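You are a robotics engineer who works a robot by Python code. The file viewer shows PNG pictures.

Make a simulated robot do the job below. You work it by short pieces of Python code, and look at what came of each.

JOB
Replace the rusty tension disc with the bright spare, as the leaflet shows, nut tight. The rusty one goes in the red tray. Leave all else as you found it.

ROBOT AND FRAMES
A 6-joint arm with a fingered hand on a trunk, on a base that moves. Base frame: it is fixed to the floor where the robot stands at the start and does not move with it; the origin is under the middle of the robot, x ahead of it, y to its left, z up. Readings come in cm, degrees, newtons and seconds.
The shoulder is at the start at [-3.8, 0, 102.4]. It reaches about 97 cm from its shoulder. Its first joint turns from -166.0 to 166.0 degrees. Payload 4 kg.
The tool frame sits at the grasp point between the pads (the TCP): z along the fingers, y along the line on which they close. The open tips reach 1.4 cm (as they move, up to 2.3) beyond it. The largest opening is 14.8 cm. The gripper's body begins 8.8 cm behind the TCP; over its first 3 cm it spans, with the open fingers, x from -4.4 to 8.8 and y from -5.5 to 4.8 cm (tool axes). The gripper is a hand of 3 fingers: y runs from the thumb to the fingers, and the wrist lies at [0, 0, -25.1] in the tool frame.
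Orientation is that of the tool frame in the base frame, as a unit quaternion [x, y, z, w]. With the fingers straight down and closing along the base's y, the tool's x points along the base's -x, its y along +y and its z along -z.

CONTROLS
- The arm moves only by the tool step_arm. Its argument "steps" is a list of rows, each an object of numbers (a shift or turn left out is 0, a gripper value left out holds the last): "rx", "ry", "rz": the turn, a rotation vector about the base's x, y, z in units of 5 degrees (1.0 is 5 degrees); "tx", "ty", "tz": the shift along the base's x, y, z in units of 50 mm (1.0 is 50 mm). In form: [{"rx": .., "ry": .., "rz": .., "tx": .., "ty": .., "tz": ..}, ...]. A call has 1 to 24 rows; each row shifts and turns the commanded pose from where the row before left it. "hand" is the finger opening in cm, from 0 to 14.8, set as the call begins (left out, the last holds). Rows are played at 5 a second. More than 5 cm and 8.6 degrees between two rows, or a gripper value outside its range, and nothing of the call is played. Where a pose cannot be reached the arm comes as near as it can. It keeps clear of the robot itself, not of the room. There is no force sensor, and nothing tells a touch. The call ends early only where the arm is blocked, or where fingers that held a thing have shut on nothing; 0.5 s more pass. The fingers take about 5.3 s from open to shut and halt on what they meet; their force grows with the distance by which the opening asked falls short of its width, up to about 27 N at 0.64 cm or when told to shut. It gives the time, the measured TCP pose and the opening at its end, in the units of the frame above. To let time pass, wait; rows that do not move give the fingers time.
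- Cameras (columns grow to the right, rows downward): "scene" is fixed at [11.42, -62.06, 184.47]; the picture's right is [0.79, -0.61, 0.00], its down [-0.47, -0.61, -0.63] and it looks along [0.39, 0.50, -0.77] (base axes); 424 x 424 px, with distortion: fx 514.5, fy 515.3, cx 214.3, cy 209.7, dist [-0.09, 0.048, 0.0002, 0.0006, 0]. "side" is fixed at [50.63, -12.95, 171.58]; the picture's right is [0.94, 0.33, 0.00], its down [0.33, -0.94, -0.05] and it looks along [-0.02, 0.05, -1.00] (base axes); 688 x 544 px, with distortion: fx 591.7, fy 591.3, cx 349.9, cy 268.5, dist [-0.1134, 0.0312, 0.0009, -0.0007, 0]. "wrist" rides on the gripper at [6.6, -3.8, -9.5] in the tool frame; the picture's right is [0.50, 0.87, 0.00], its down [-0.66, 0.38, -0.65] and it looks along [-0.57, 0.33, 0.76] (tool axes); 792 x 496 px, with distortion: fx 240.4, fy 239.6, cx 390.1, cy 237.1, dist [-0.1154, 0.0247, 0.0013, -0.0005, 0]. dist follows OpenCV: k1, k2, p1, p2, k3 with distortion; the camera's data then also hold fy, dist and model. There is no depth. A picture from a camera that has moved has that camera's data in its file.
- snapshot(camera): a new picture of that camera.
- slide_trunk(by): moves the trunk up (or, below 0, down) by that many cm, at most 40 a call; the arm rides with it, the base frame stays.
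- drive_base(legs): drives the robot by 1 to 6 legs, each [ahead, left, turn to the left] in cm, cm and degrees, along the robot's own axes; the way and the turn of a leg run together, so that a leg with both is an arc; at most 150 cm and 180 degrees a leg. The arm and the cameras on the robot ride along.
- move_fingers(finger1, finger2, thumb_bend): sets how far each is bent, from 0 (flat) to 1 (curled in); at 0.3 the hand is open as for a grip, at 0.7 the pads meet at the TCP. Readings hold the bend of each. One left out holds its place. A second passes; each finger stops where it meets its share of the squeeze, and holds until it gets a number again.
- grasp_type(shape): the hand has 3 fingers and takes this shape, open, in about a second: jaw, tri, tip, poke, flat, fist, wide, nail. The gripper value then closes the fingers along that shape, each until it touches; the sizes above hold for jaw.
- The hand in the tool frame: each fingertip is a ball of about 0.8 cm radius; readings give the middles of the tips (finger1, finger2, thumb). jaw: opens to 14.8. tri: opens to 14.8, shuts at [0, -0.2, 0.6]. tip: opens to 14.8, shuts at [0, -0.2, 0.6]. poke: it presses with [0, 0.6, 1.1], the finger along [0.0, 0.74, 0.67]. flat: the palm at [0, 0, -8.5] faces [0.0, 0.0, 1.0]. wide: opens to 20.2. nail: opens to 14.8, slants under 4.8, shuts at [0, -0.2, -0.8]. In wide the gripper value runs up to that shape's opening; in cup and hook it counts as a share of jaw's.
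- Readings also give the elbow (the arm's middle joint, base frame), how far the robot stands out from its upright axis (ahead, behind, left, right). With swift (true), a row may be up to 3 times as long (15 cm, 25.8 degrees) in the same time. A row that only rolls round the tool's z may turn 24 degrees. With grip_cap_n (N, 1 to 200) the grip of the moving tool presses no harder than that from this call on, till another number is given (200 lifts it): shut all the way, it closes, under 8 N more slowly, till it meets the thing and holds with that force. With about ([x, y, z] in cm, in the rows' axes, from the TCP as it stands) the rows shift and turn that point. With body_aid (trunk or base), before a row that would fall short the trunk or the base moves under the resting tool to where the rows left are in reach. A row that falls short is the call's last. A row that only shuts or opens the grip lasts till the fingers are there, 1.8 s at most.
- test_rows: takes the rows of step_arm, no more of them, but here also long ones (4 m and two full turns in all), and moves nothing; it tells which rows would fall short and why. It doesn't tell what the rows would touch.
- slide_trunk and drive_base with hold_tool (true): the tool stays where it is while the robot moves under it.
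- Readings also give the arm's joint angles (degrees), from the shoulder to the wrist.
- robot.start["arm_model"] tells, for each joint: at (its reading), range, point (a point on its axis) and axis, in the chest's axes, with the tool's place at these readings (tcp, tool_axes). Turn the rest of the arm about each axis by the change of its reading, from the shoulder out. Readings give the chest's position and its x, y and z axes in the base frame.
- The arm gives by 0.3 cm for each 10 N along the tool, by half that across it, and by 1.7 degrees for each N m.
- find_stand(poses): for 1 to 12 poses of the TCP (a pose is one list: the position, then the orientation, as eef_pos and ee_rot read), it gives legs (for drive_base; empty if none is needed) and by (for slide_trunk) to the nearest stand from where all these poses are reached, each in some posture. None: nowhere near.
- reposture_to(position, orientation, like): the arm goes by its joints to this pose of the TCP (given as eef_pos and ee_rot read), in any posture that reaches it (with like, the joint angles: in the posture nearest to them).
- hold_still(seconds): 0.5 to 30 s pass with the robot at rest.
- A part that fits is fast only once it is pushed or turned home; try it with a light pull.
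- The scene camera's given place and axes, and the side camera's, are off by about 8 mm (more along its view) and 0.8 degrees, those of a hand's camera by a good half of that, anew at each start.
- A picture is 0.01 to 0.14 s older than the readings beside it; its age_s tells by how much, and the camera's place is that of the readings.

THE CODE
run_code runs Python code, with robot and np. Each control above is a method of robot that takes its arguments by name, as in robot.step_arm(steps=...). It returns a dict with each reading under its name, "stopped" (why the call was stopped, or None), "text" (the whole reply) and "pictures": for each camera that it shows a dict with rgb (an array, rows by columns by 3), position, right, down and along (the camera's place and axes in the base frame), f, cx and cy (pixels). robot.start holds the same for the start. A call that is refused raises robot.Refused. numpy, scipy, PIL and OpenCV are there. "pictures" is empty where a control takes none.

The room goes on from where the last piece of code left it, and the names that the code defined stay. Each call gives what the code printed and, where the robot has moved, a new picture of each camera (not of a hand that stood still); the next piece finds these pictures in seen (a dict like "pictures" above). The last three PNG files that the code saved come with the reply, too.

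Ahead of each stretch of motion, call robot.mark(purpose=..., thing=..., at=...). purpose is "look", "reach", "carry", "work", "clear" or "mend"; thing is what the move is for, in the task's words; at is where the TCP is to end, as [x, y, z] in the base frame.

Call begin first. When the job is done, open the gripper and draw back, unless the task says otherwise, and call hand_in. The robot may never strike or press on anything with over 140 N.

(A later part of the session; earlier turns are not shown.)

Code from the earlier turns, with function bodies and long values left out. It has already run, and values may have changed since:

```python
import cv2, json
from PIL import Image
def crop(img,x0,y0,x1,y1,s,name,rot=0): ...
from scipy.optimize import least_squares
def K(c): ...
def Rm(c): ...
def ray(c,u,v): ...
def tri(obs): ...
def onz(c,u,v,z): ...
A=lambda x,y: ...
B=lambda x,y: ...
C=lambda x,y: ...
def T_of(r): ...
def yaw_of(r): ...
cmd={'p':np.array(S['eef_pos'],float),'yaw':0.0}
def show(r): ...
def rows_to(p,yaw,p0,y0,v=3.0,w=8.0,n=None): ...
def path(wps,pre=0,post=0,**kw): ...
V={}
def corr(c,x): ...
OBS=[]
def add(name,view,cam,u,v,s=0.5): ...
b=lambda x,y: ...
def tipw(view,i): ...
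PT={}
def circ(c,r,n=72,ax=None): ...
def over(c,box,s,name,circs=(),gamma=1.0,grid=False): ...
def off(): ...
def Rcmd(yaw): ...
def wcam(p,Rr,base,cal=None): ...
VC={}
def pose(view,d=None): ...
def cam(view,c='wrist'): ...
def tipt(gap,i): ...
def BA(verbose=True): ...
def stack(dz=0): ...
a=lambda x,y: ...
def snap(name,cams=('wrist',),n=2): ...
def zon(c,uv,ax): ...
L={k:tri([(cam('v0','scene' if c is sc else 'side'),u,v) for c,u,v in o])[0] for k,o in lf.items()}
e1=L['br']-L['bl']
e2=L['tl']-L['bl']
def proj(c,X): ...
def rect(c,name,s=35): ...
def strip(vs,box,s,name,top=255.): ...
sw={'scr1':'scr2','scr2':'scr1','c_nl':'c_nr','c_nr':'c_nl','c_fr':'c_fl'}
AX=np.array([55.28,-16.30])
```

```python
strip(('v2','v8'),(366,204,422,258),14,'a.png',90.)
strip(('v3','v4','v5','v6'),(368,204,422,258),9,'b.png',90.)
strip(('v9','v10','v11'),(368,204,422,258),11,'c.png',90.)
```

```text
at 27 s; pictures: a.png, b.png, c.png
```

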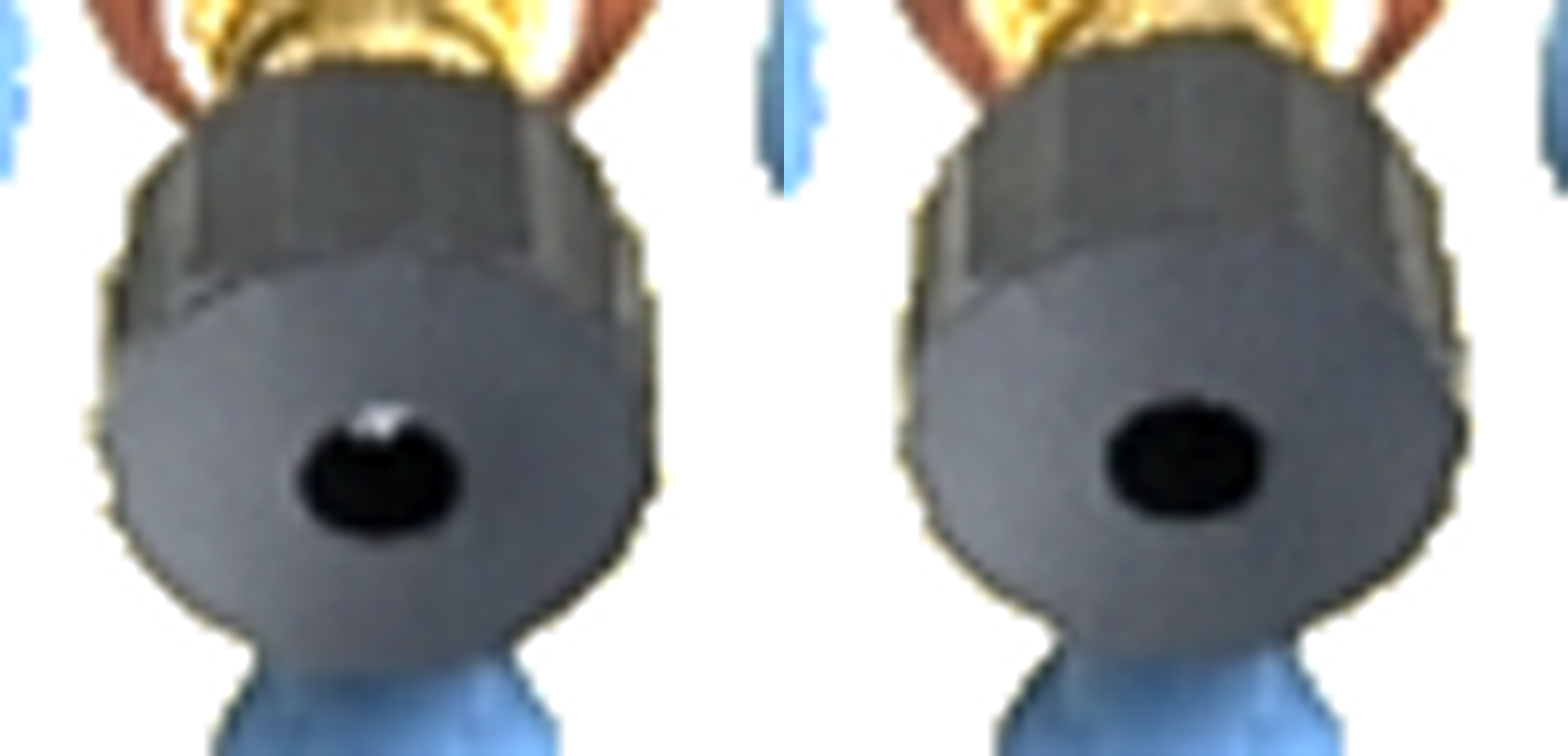

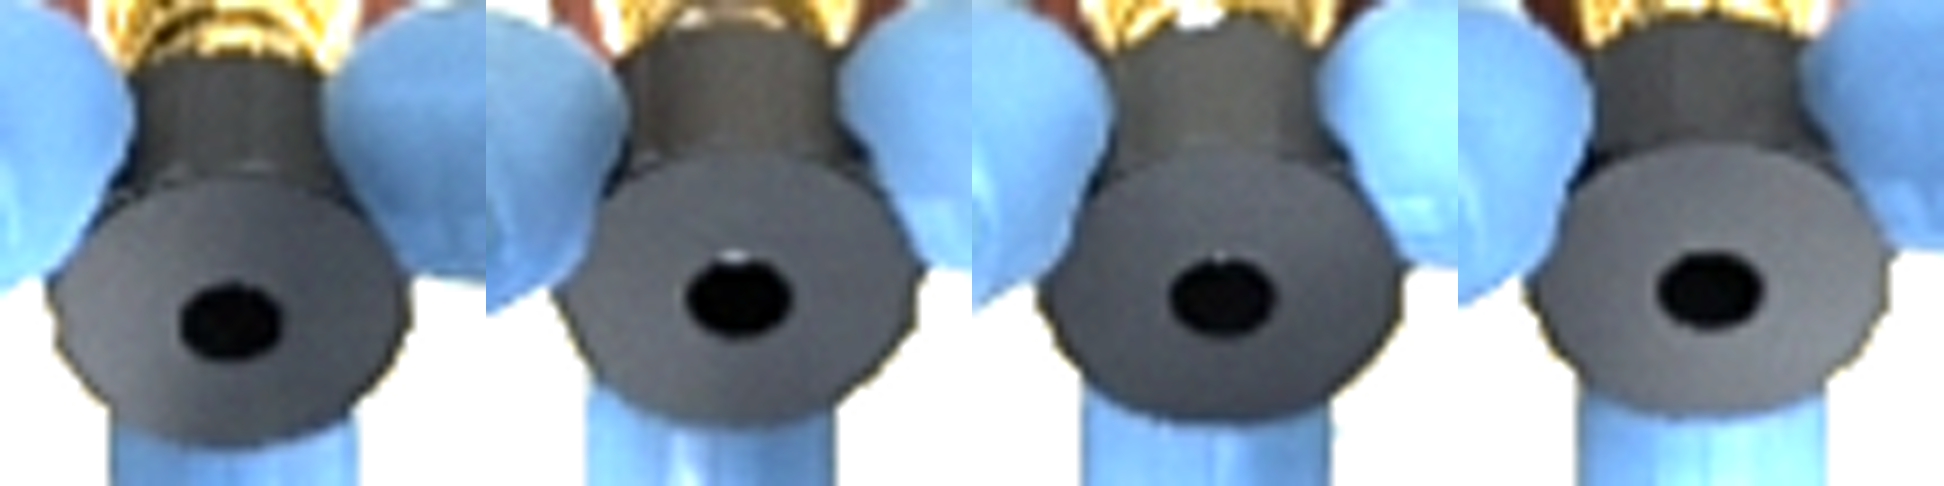

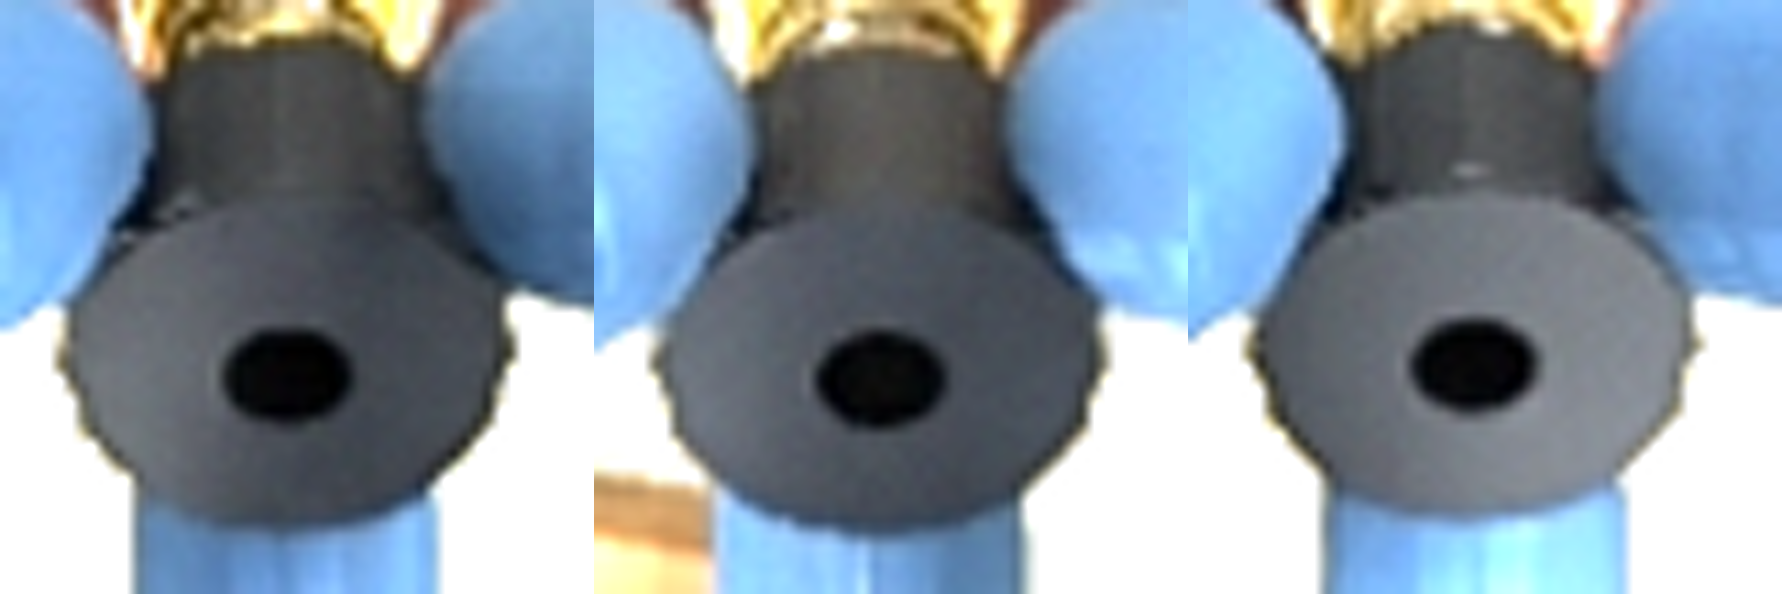

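```python
def rays(c,uv):
    n=cv2.undistortPointsIter(np.array(uv,float).reshape(-1,1,2),K(c),np.array(c['dist'],float),None,None,(3,50,1e-9))[:,0]
    d=np.c_[n,np.ones(len(n))]@Rm(c);return d/np.linalg.norm(d,axis=1,keepdims=True)
def gray(v): return cv2.cvtColor(V[v]['wrist']['rgb'],cv2.COLOR_RGB2GRAY)
def track(v0,v1,uv,win=11):
    p0=np.array(uv,'f4').reshape(-1,1,2)
    p1,st,er=cv2.calcOpticalFlowPyrLK(gray(v0),gray(v1),p0,None,winSize=(win,win),maxLevel=1,criteria=(3,50,.001))
    return p1[:,0]
def hole(v,uv,r=7):
    g=gray(v).astype(float);u0,v0=uv
    for _ in range(4):
        x,y=int(round(u0)),int(round(v0));w=g[y-r:y+r+1,x-r-1:x+r+2];bg=np.percentile(w,65);lo=np.percentile(w,10)
        m=np.clip((bg*.85-w)/(bg*.85-lo),0,1);yy,xx=np.mgrid[y-r:y+r+1,x-r-1:x+r+2];u0,v0=(m*xx).sum()/m.sum(),(m*yy).sum()/m.sum()
    return np.array([u0,v0])
c6=cam('v6');ln=np.cross(e1,e2);ln/=np.linalg.norm(ln)
m=np.zeros((496,792),'u1');cv2.fillPoly(m,[np.array([[8,8],[205,8],[255,220],[215,300],[215,430],[8,485]])],255)
fl=cv2.goodFeaturesToTrack(gray('v6'),60,.02,10,mask=m)[:,0];d=rays(c6,fl);Xl=c6['position']+d*(((L['bl']-c6['position'])@ln)/(d@ln))[:,None]
ft=[(345,113,83.3),(439,110,83.3),(376,76,82.2),(408,76,82.2),(391.5,90.5,82.48),(351,10,82.3),(430,8,82.3),(345,268,82.5),(420,267,82.5),(352,331,84),(419,330,84)]
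Xt=np.array([onz(c6,*q) for q in ft]);uv0=np.r_[fl,np.array(ft)[:,:2]];X=np.r_[Xl,Xt]
for v in('v7','v11'):
    uv1=track('v6',v,uv0)
    s=least_squares(lambda d:(proj(wcam(*pose(v,d),V[v]['wrist']),X)-uv1).ravel(),np.zeros(6),loss='soft_l1',f_scale=.2)
    VC[v]=s.x;print(v,s.x,pose(v)[0],np.median(abs(s.fun)))
print(pose('v6')[0])
for v in('v2','v3','v4','v5','v6','v7','v11'):
    h=hole(v,(394,237));print(v,h,zon(cam(v),h,PT['nut'][:2]))
```

```text
v7 [ 0.03  0.13 -0.26  0.25  0.09  0.57] [ 55.31 -16.21  92.09] 0.13268993673889895
v11 [-0.08 -0.1  -0.18  0.12  0.35  0.09] [ 55.2  -16.4   92.32] 0.03956367150780693
[ 55.31 -16.2   92.06]
v2 [392.94 238.07] [ 55.26 -16.3   92.15]
v3 [393.39 239.44] [ 55.28 -16.29  92.17]
v4 [395.7 236.8] [ 55.31 -16.31  92.23]
v5 [395.38 236.71] [ 55.27 -16.32  92.24]
v6 [395.55 235.8 ] [ 55.26 -16.29  92.19]
v7 [395.48 235.77] [ 55.26 -16.29  92.19]
v11 [393.48 236.73] [ 55.26 -16.29  92.28]
at 27 s; pictures: none, as the robot has not moved
```

```python
def loc58(v):
    uv1=track('v6',v,uv0)
    s=least_squares(lambda d:(proj(wcam(*pose(v,d),V[v]['wrist']),X)-uv1).ravel(),np.zeros(6),loss='soft_l1',f_scale=.2)
    VC[v]=s.x;h=hole(v,(394,237));print(v,s.x,pose(v)[0],np.median(abs(s.fun)),h,zon(cam(v),h,PT['nut'][:2]))
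r=path([{'p':cmd['p']+[0,0,.3]}])
o=snap('v12');loc58('v12')
strip(('v11','v12'),(340,60,450,260),6,'c.png',220.)
```

```text
# 15 t 27.8 pos [55.28, -16.28, 92.17] cmd [ 55.28 -16.3   92.8 ] yaw 57.9/58.0 zax [-0.47  0.13] gap 2.09 stop None
   tips [[1.56, 0.86, 0.5], [-1.26, 0.85, 0.52], [0.01, -1.69, 0.51]] bend [0.66, 0.67, 0.64] J [16.4, 32.2, 0.0, 70.4, 3.2, 67.3, -165.3] chest [-6.72, 0.01, 102.93]
v12 [-0.08 -0.09 -0.43  0.09  0.38  0.33] [ 55.2  -16.39  92.37] 0.11220573044744242 [393.5  236.06] [ 55.26 -16.29  92.29]
at 28 s; pictures: scene, wrist, side, c.png
```

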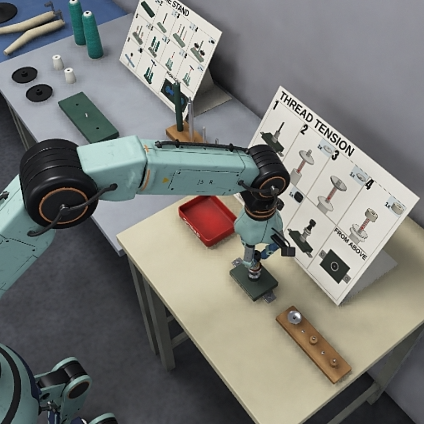

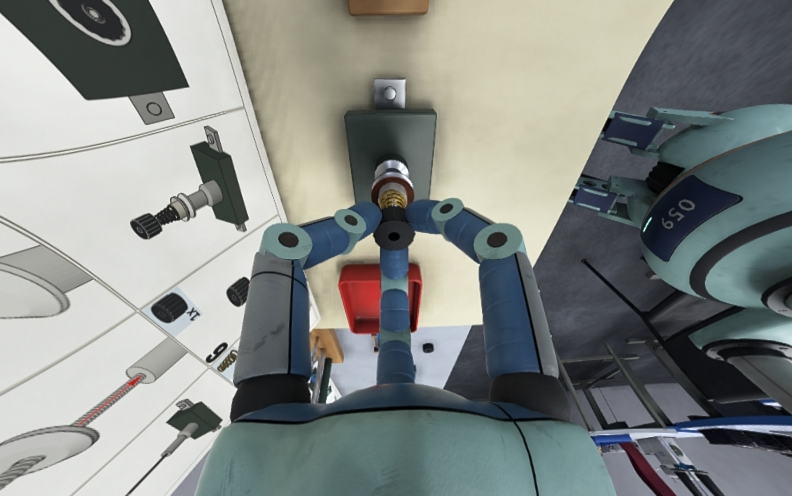

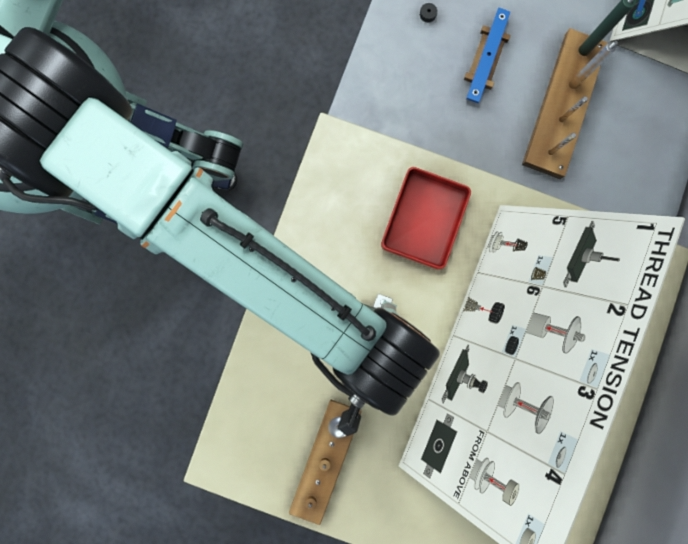

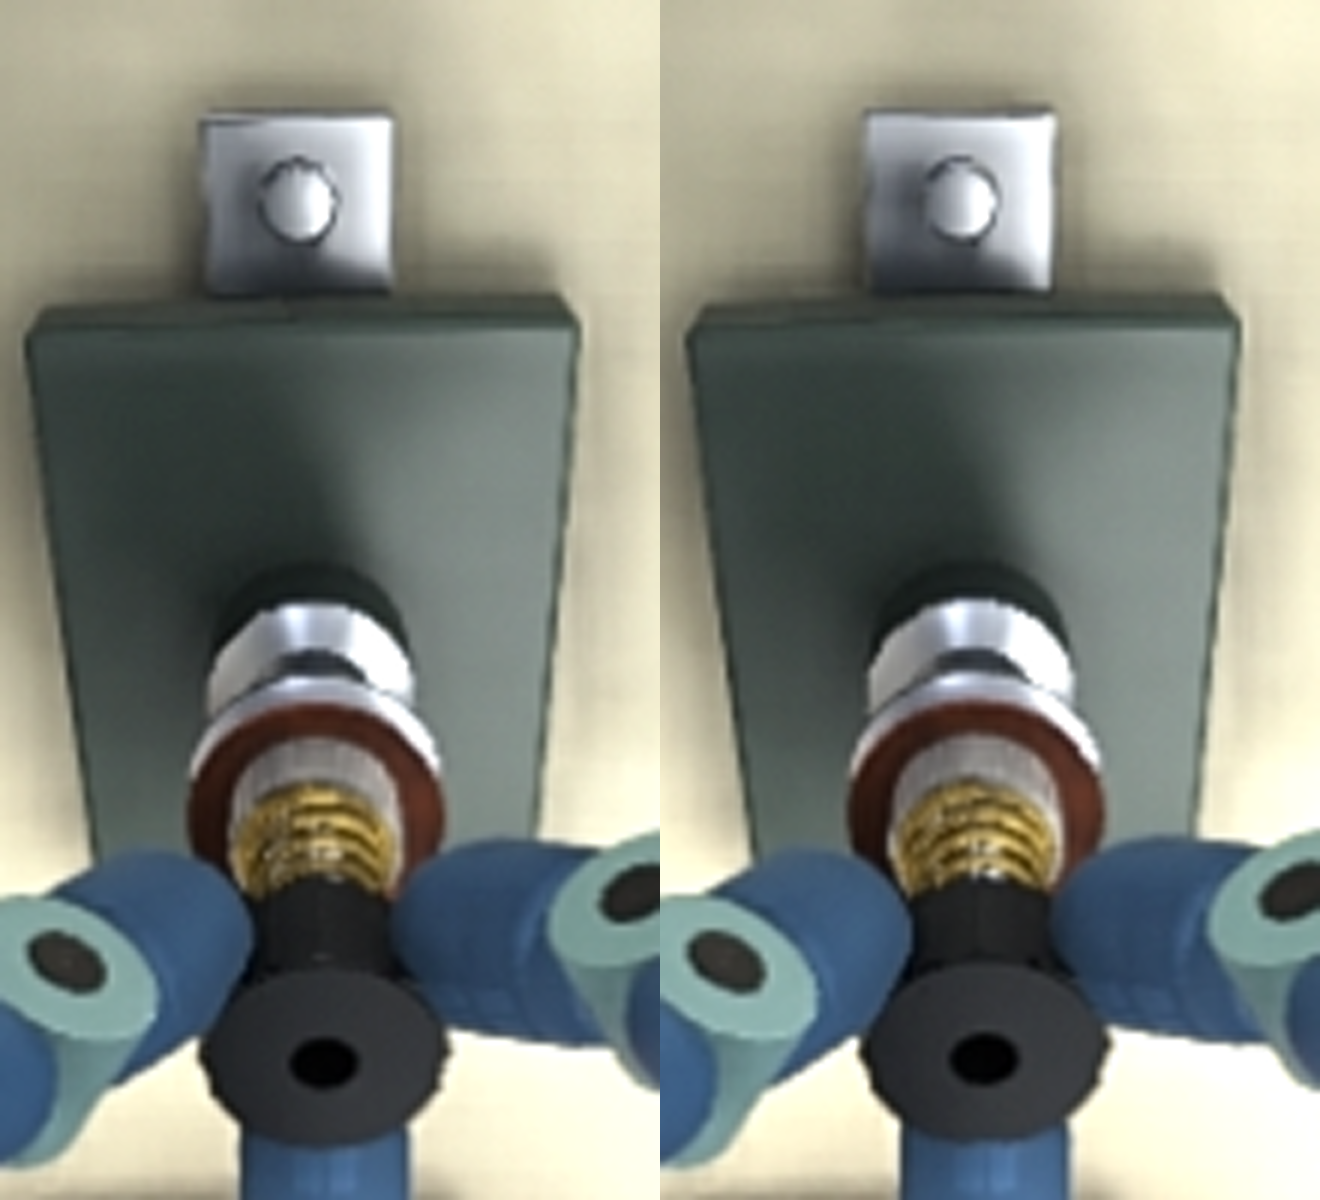

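```python
def stroke(z,name):
    robot.mark(purpose='work',thing='nut',at=[*AX,z+.5])
    path([{'p':[*AX,z]}],post=2,hand=3.5)
    path([{'yaw':-272,'w':23}])
    path([],post=4,hand=1.5,grip_cap_n=14)
    path([{'p':[*AX,z+.2],'yaw':-264},{'yaw':50,'w':20},{'p':[*AX,z+.55],'yaw':58}])
    snap(name);loc58(name)
stroke(92.22,'v13')
strip(('v11','v13'),(340,60,450,260),6,'c.png',220.)
```

```text
# 16 t 28.8 pos [55.27, -16.37, 92.18] cmd [ 55.28 -16.3   92.22] yaw 57.8/58.0 zax [-0.16  0.04] gap 3.56 stop None
   tips [[2.21, 1.32, 0.7], [-2.08, 1.19, 0.6], [0.01, -2.61, 0.62]] bend [0.61, 0.61, 0.6] J [16.4, 32.0, 0.0, 71.0, 3.3, 66.8, -165.3] chest [-6.67, -0.08, 102.85]
# 17 t 32.5 pos [55.19, -16.37, 92.03] cmd [ 55.28 -16.3   92.22] yaw 87.6/-272.0 zax [-0.   -0.16] gap 3.55 stop None
   tips [[2.21, 1.32, 0.7], [-2.24, 1.32, 0.59], [0.01, -2.54, 0.64]] bend [0.61, 0.61, 0.6] J [16.4, 32.0, 0.0, 71.0, 3.1, 66.6, 164.9] chest [-6.67, -0.08, 102.85]
# 18 t 34.4 pos [55.25, -16.44, 91.99] cmd [ 55.28 -16.3   92.22] yaw 87.7/-272.0 zax [-0.08 -0.08] gap 2.07 stop None
   tips [[1.44, 0.85, 0.48], [-1.43, 0.79, 0.49], [0.07, -1.6, 0.51]] bend [0.66, 0.66, 0.65] J [16.4, 32.1, 0.0, 71.0, 3.3, 66.5, 164.8] chest [-6.66, -0.09, 102.85]
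# 19 t 38.4 pos [55.25, -16.31, 92.19] cmd [ 55.28 -16.3   92.77] yaw 58.0/58.0 zax [-0.06  0.1 ] gap 2.04 stop None
   tips [[1.37, 0.68, 0.45], [-1.43, 0.79, 0.49], [0.0, -1.64, 0.49]] bend [0.66, 0.66, 0.64] J [16.5, 31.9, 0.0, 71.0, 3.5, 66.8, -165.5] chest [-6.6, 0.03, 103.01]
v13 [-0.11 -0.07 -0.4   0.19  0.14 -0.22] [ 55.17 -16.37  92.37] 0.09252682811026602 [392.93 236.6 ] [ 55.26 -16.29  92.36]
at 38 s; pictures: scene, wrist, side, c.png
```

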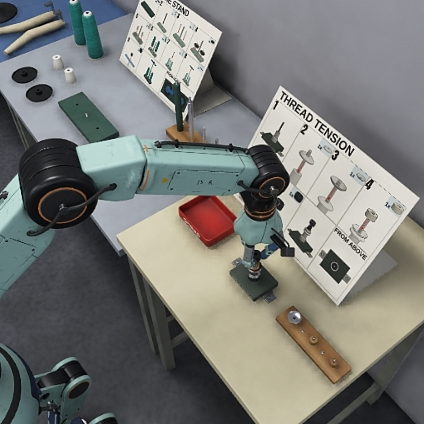

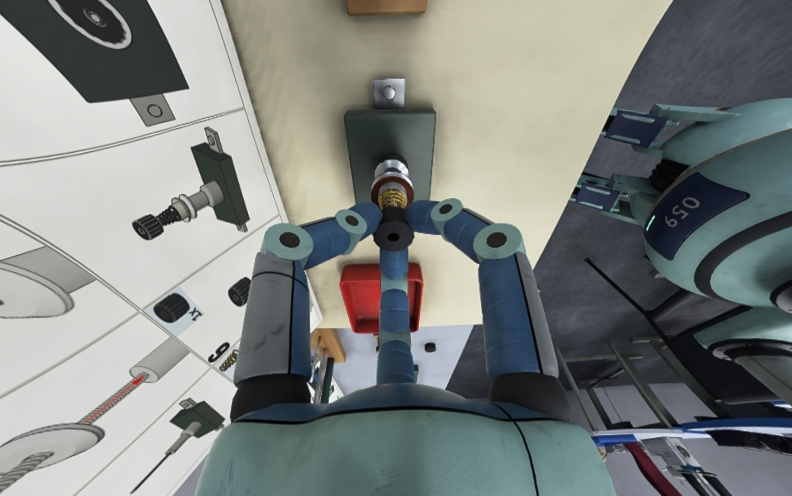

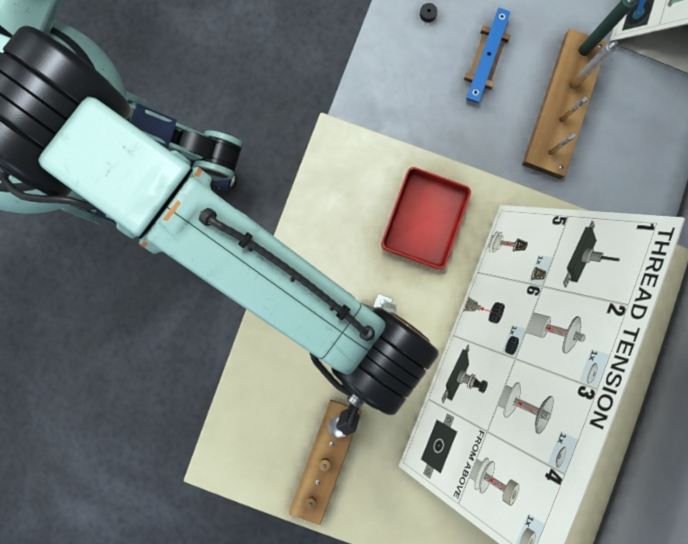

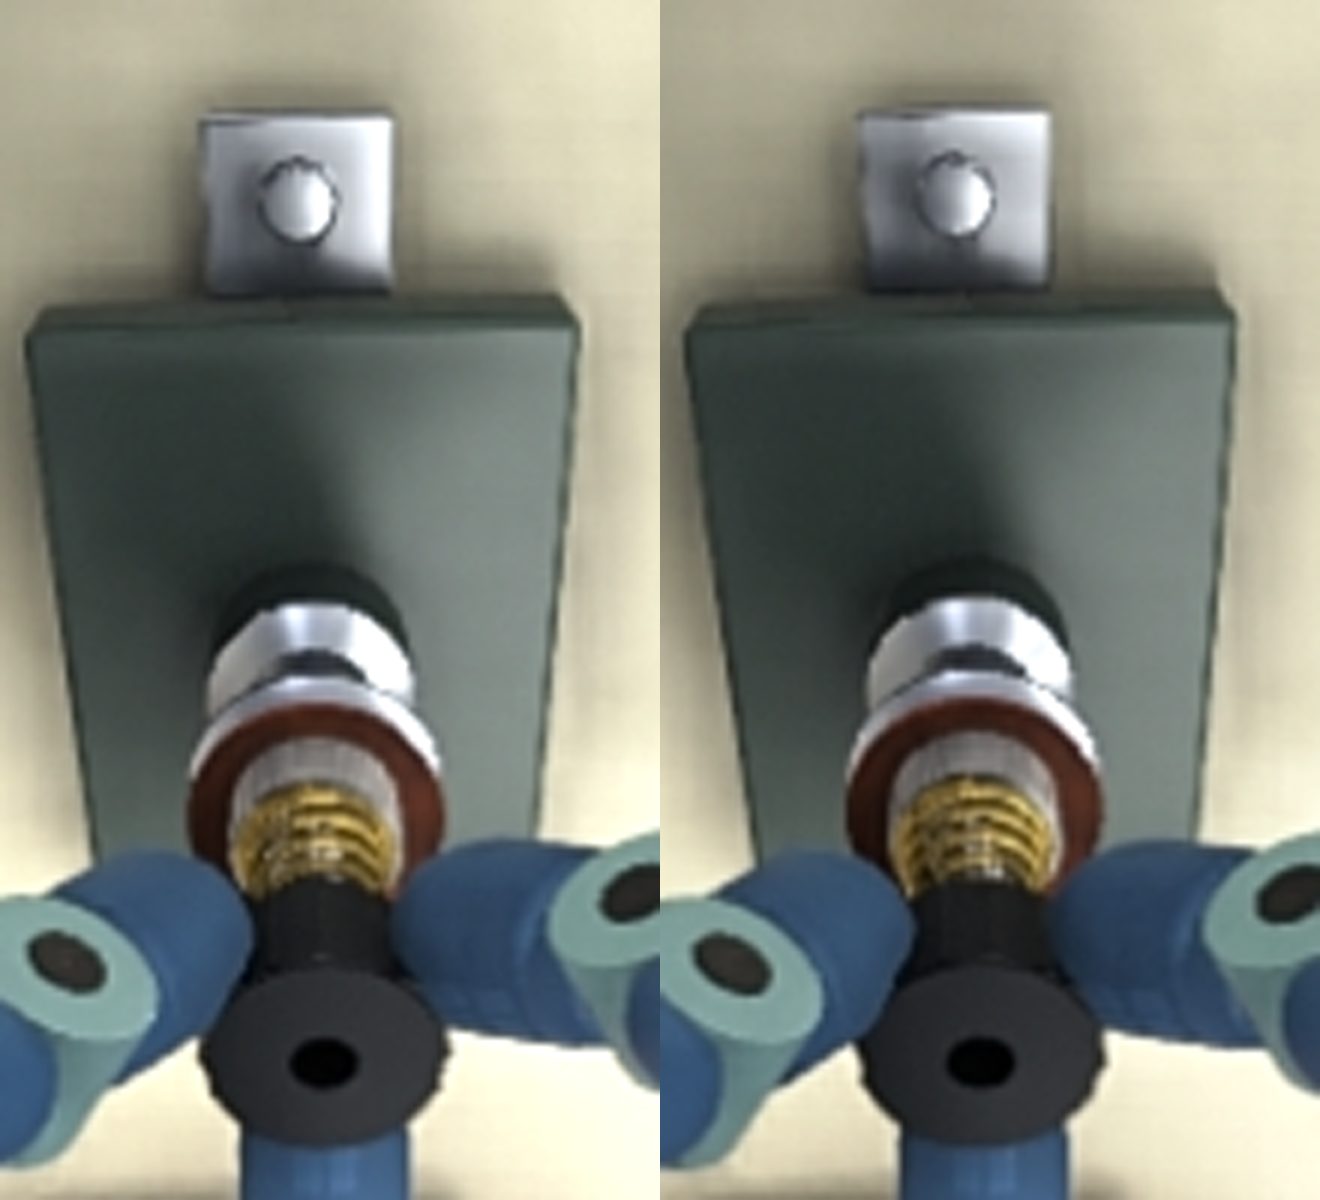

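```python
def nutz(v): return zon(cam(v),hole(v,(394,237)),PT['nut'][:2])[2]
zprev=nutz('v13');NS=3
for i in range(3):
    nm=f'v{14+i}';stroke(zprev-.05,nm);NS+=1
    z=nutz(nm)
    if z-zprev>.22 or z-zprev<.03: break
    zprev=z
print(NS,nm)
strip(('v11',nm),(340,60,450,260),6,'c.png',220.)
```

```text
# 20 t 39.9 pos [55.26, -16.32, 92.19] cmd [ 55.28 -16.3   92.31] yaw 57.6/58.0 zax [0.2  0.11] gap 3.57 stop None
   tips [[2.16, 1.31, 0.6], [-2.16, 1.17, 0.55], [0.04, -2.48, 0.62]] bend [0.6, 0.61, 0.6] J [16.5, 31.9, 0.0, 71.1, 3.5, 66.6, -165.2] chest [-6.78, -0.09, 102.97]
# 21 t 43.3 pos [55.25, -16.36, 92.0] cmd [ 55.28 -16.3   92.31] yaw 87.6/-272.0 zax [-0.16  0.17] gap 3.57 stop None
   tips [[2.16, 1.31, 0.6], [-2.16, 1.17, 0.55], [0.04, -2.48, 0.62]] bend [0.6, 0.61, 0.6] J [16.5, 32.1, 0.0, 70.8, 3.4, 66.9, 164.8] chest [-6.78, -0.09, 102.97]
# 22 t 45.0 pos [55.42, -16.23, 92.03] cmd [ 55.28 -16.3   92.31] yaw 87.9/-272.0 zax [-0.08  0.08] gap 2.02 stop None
   tips [[1.4, 0.78, 0.38], [-1.3, 0.75, 0.57], [-0.07, -1.59, 0.56]] bend [0.66, 0.67, 0.65] J [16.5, 32.2, 0.0, 70.8, 3.4, 66.8, 164.5] chest [-6.74, -0.08, 102.97]
# 23 t 49.0 pos [55.31, -16.31, 92.2] cmd [ 55.28 -16.3   92.86] yaw 57.9/58.0 zax [ 0.06 -0.1 ] gap 1.93 stop None
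   tips [[1.45, 0.9, 0.44], [-1.29, 0.82, 0.48], [-0.07, -1.59, 0.56]] bend [0.66, 0.67, 0.65] J [16.4, 31.9, 0.0, 70.9, 3.3, 66.7, -165.3] chest [-6.5, -0.06, 102.96]
v14 [ 0.02 -0.07 -0.44 -0.01 -0.11 -0.56] [ 55.3  -16.37  92.42] 0.05916394668595615 [395.37 237.3 ] [ 55.26 -16.29  92.46]
# 24 t 50.0 pos [55.22, -16.11, 92.2] cmd [ 55.28 -16.3   92.41] yaw 57.6/58.0 zax [-0.05 -0.16] gap 3.56 stop None
   tips [[2.1, 1.28, 0.55], [-2.04, 1.3, 0.51], [0.05, -2.66, 0.68]] bend [0.61, 0.61, 0.6] J [16.4, 31.8, 0.0, 71.0, 3.2, 66.7, -164.9] chest [-6.74, -0.04, 102.82]
# 25 t 53.4 pos [55.42, -16.35, 92.24] cmd [ 55.28 -16.3   92.41] yaw 87.7/-272.0 zax [0.25 0.24] gap 3.6 stop None
   tips [[2.18, 1.16, 0.61], [-2.15, 1.3, 0.55], [0.05, -2.66, 0.68]] bend [0.61, 0.61, 0.6] J [16.5, 32.0, 0.0, 70.8, 3.6, 66.8, 164.8] chest [-6.75, -0.04, 102.82]
# 26 t 55.2 pos [55.28, -16.35, 92.26] cmd [ 55.28 -16.3   92.41] yaw 87.7/-272.0 zax [0.09 0.24] gap 2.1 stop None
   tips [[1.48, 0.82, 0.44], [-1.27, 0.9, 0.48], [-0.02, -1.58, 0.6]] bend [0.66, 0.67, 0.65] J [16.5, 32.0, 0.0, 70.8, 3.5, 66.7, 164.5] chest [-6.73, -0.07, 102.82]
# 27 t 59.3 pos [55.18, -16.42, 92.86] cmd [ 55.28 -16.3   92.96] yaw 57.4/58.0 zax [-0.16  0.05] gap 2.11 stop None
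   tips [[1.35, 0.87, 0.47], [-1.44, 0.87, 0.48], [-0.02, -1.58, 0.6]] bend [0.66, 0.66, 0.65] J [16.6, 31.7, 0.0, 70.4, 3.4, 67.8, -165.1] chest [-6.75, -0.04, 102.82]
v15 [-0.21 -0.07  0.11  0.13  0.15 -0.02] [ 55.07 -16.37  93.07] 0.15862743023629378 [394.48 240.15] [ 55.08 -16.29  93.36]
5 v15
at 59 s; pictures: scene, wrist, side, c.png
```

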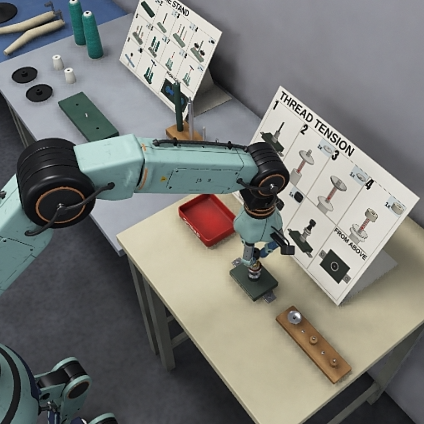

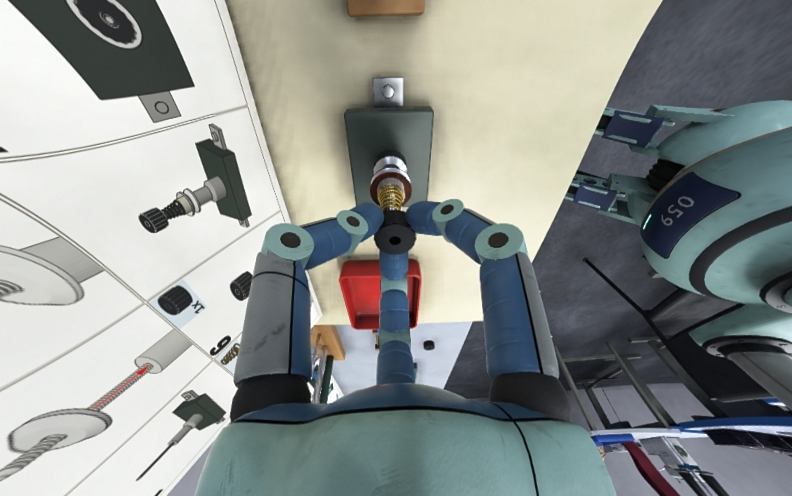

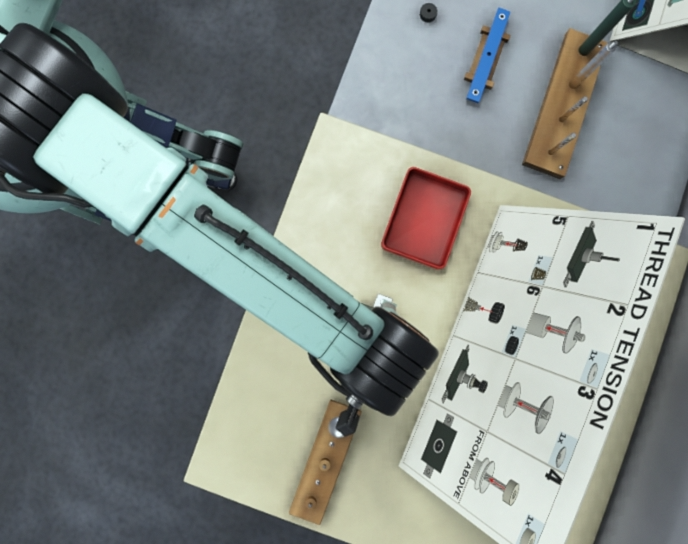

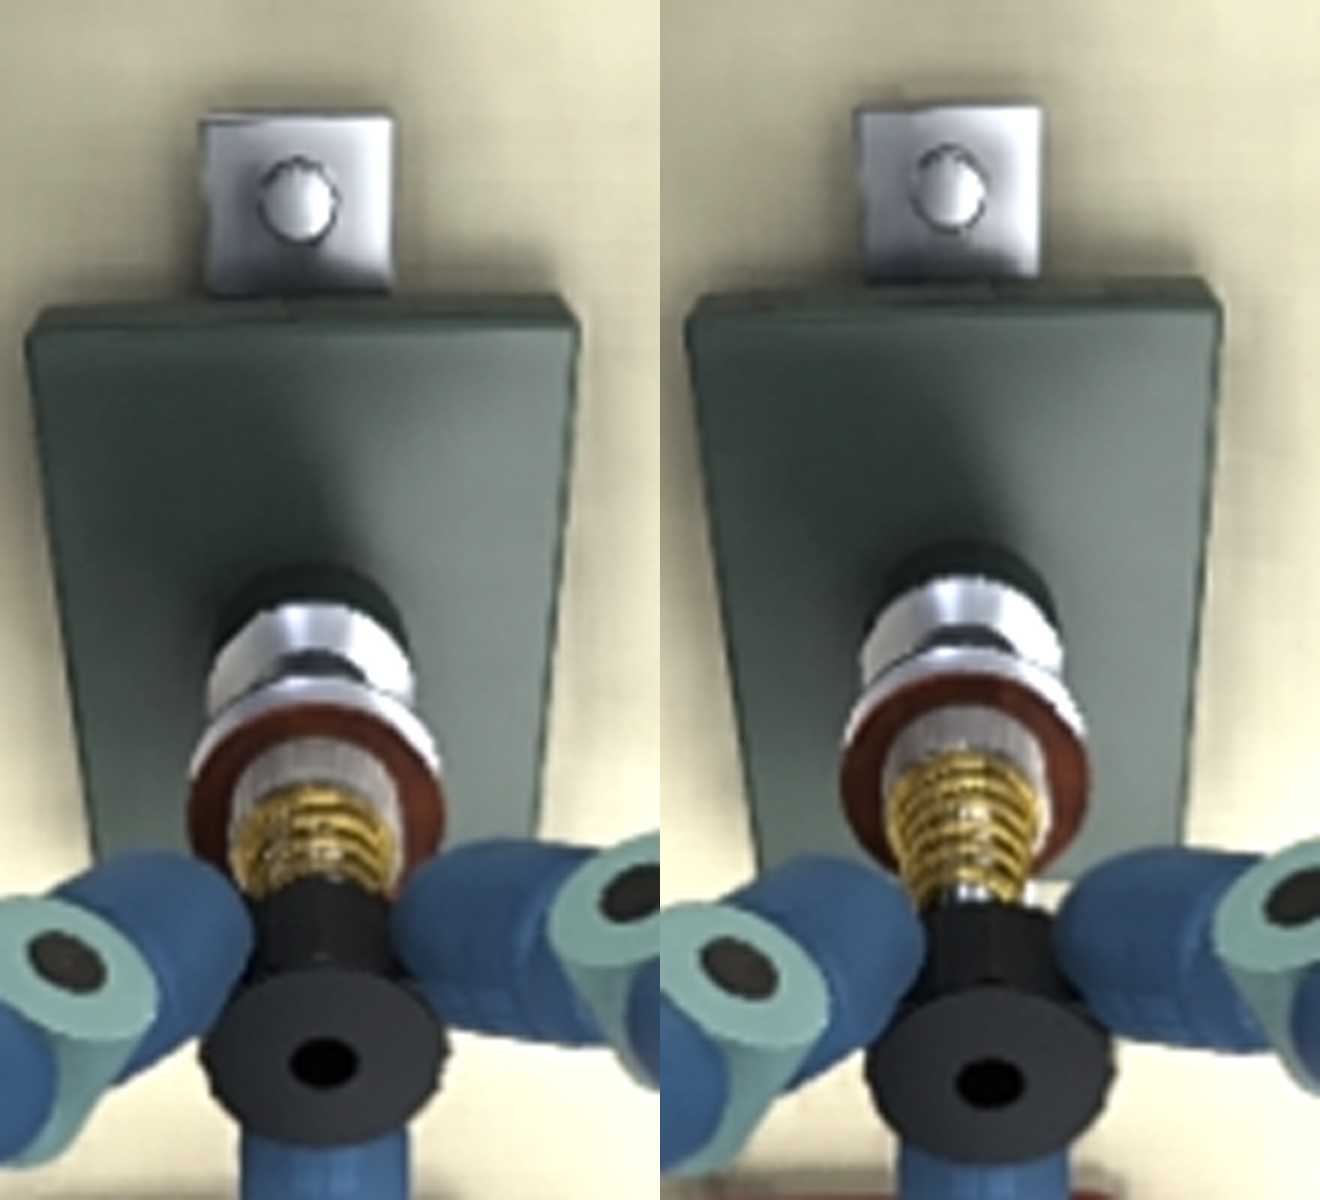

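```python
for v,uv,k in [('v5',a(722,143),'c_nl'),('v5',a(128,385),'c_nr'),('v6',a(232,177),'c_fr'),('v6',a(757,160),'c_nr'),('v0',C(152,393)[1:],'c_nl'),('v0',C(565,586)[1:],'c_nr'),('v0',C(172,160)[1:],'c_fl'),('v0',C(853,487)[1:],'b_fl'),('v0',C(938,715)[1:],'b_nl')]:
    print(v,k,zon(cam(v),uv,PT[k][:2]))
a90=lambda x,y:(310+x/6-.5,90+y/6-.5)
print(tri([(cam('v4'),*a90(95,142)),(cam('v5'),*a(934,255)),(cam('v1'),*a(343,724))]))
print(tri([(cam('v4'),*a90(218,8)),(cam('v5'),*a(966,412)),(cam('v1'),*a(250,657))]))
ct=cam('tool');ct['rgb']=V['v15']['wrist']['rgb']
print(zon(ct,hole('v15',(394,240)),[0,0]))
over(ct,(355,180,435,265),12,'a.png',[circ([0,0,-.25],1.1),circ([0,0,1.2],1.1)],.55)
ct['rgb']=V['v8']['wrist']['rgb'];q=zon(ct,hole('v8',(394,237)),[0,0]);print(q)
over(ct,(355,180,435,265),12,'b.png',[circ(q,1.1),circ(q+[0,0,1.45],1.1)],.55)
```

```text
v5 c_nl [ 51.94 -11.84  81.86]
v5 c_nr [ 51.81 -20.6   81.81]
v6 c_fr [ 58.59 -20.77  81.91]
v6 c_nr [ 51.71 -20.68  81.77]
v0 c_nl [ 51.97 -11.81  82.12]
v0 c_nr [ 51.72 -20.67  82.08]
v0 c_fl [ 58.77 -11.95  82.  ]
v0 b_fl [ 57.45 -26.97  81.9 ]
v0 b_nl [ 52.66 -26.83  82.01]
(array([54.22, -9.63, 82.27]), [0.02, 0.01, 0.02])
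(array([56.55, -9.67, 82.21]), [0.01, 0.03, 0.02])
[-0.01 -0.01 -0.38]
[-0.01 -0.01 -0.07]
at 59 s; pictures: a.png, b.png
```

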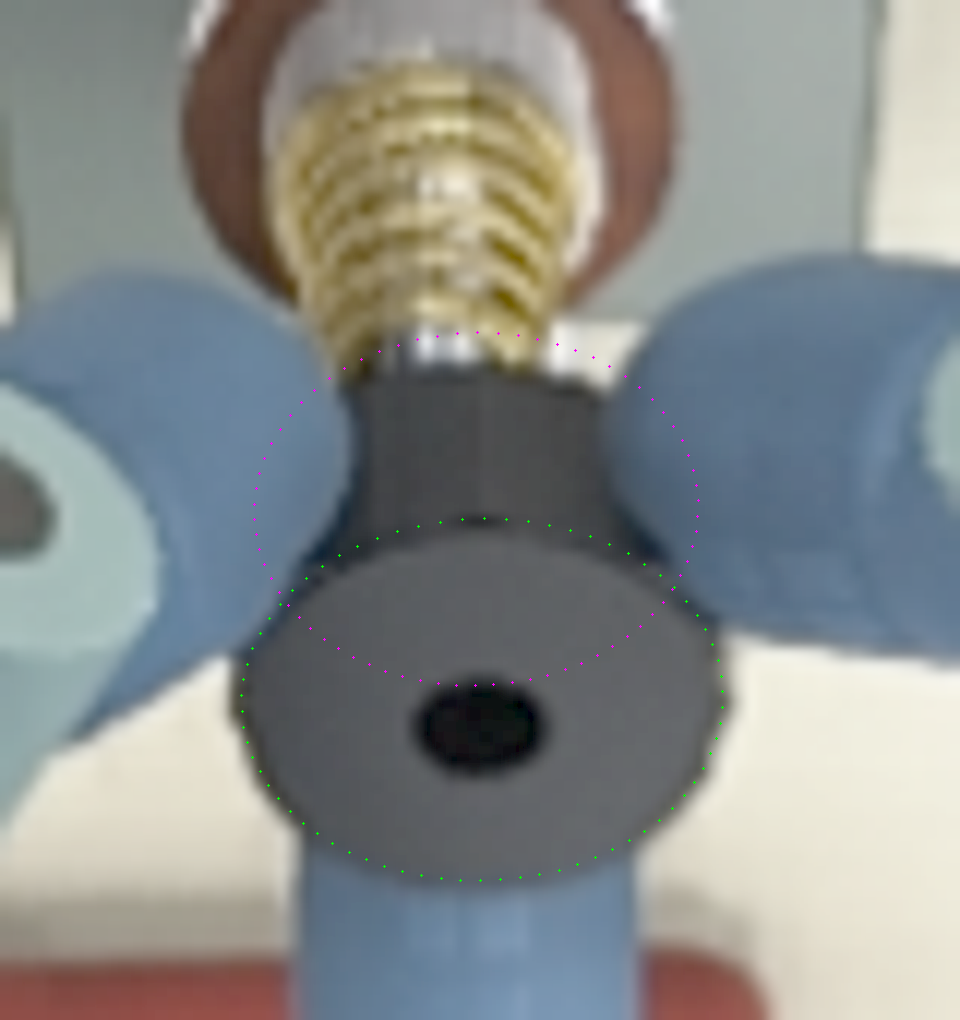

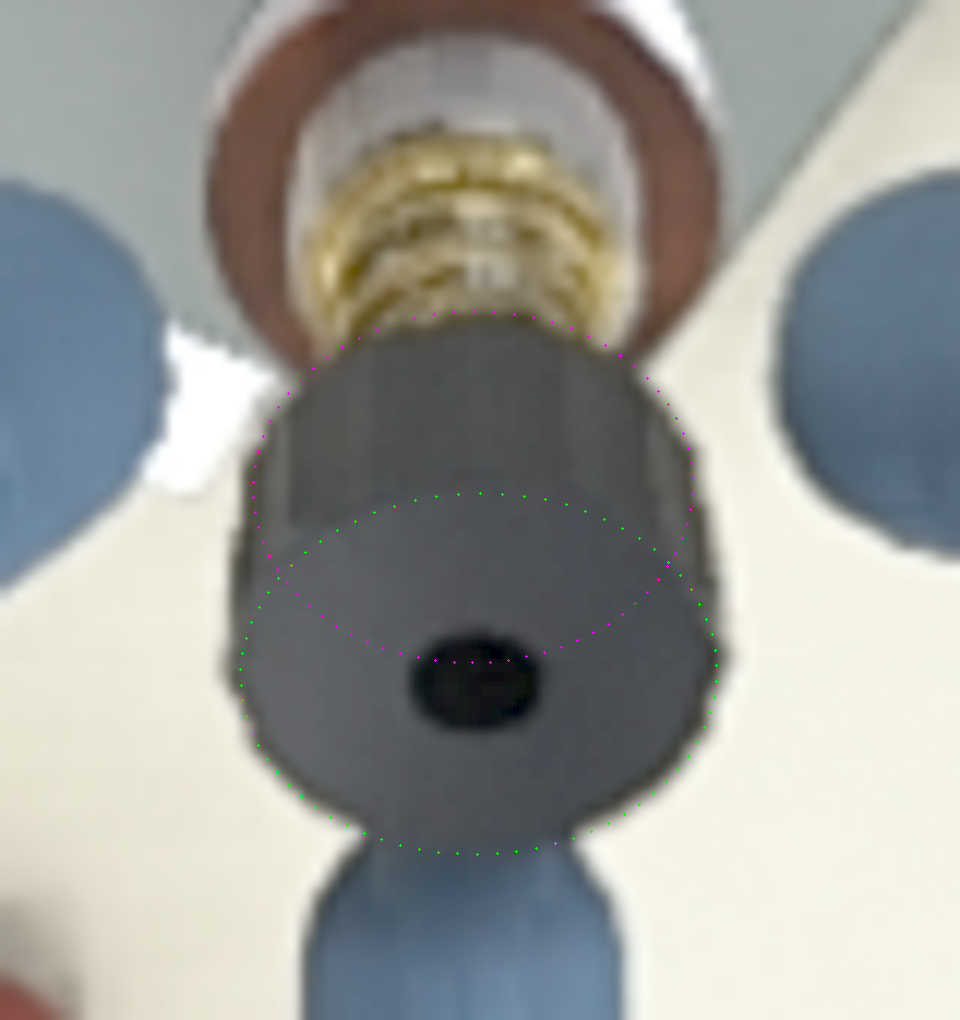

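```python
robot.mark(purpose='carry',thing='nut',at=[54.8,-41.9,85.4])
r=path([{'p':[*AX,94.8],'v':1.0},{'p':[55.1,-25,93.5],'yaw':5}])
snap('w1',('wrist','scene','side'))
r=path([{'p':[54.95,-34.5,90.5],'yaw':-42}])
snap('w2',('wrist','scene','side'))
r=path([{'p':[54.8,-41.9,87.6],'yaw':-80}])
snap('w3',('wrist','scene','side'))
for v,n in zip(('w1','w2'),'ab'): Image.fromarray(V[v]['wrist']['rgb']).resize((1584,992),Image.BICUBIC).save(n+'.png')
```

```text
# 28 t 61.6 pos [54.99, -25.05, 93.39] cmd [ 55.1 -25.   93.5] yaw 4.8/5.0 zax [-0.11 -0.  ] gap 2.11 stop None
   tips [[1.34, 0.92, 0.49], [-1.53, 0.73, 0.47], [-0.02, -1.58, 0.6]] bend [0.66, 0.66, 0.65] J [24.4, 36.7, 0.0, 61.2, 4.6, 72.3, -120.2] chest [-6.75, -0.04, 102.82]
# 29 t 63.3 pos [54.98, -34.65, 90.37] cmd [ 54.95 -34.5   90.5 ] yaw -42.6/-42.0 zax [0.04 0.11] gap 2.12 stop None
   tips [[1.34, 0.92, 0.49], [-1.47, 0.79, 0.51], [-0.02, -1.58, 0.6]] bend [0.66, 0.66, 0.65] J [32.0, 48.5, 0.0, 44.6, 5.9, 77.8, -80.2] chest [-6.74, -0.04, 102.82]
# 30 t 64.8 pos [54.69, -41.47, 87.55] cmd [ 54.8 -41.9  87.6] yaw -78.6/-80.0 zax [0. 0.] gap 2.09 stop None
   tips [[1.34, 0.92, 0.49], [-1.47, 0.79, 0.51], [0.02, -1.53, 0.48]] bend [0.66, 0.66, 0.65] J [36.8, 68.9, 0.0, 8.8, 6.5, 93.5, -47.2] chest [-6.76, -0.02, 102.81]
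at 65 s; pictures: scene, wrist, side, a.png, b.png
```

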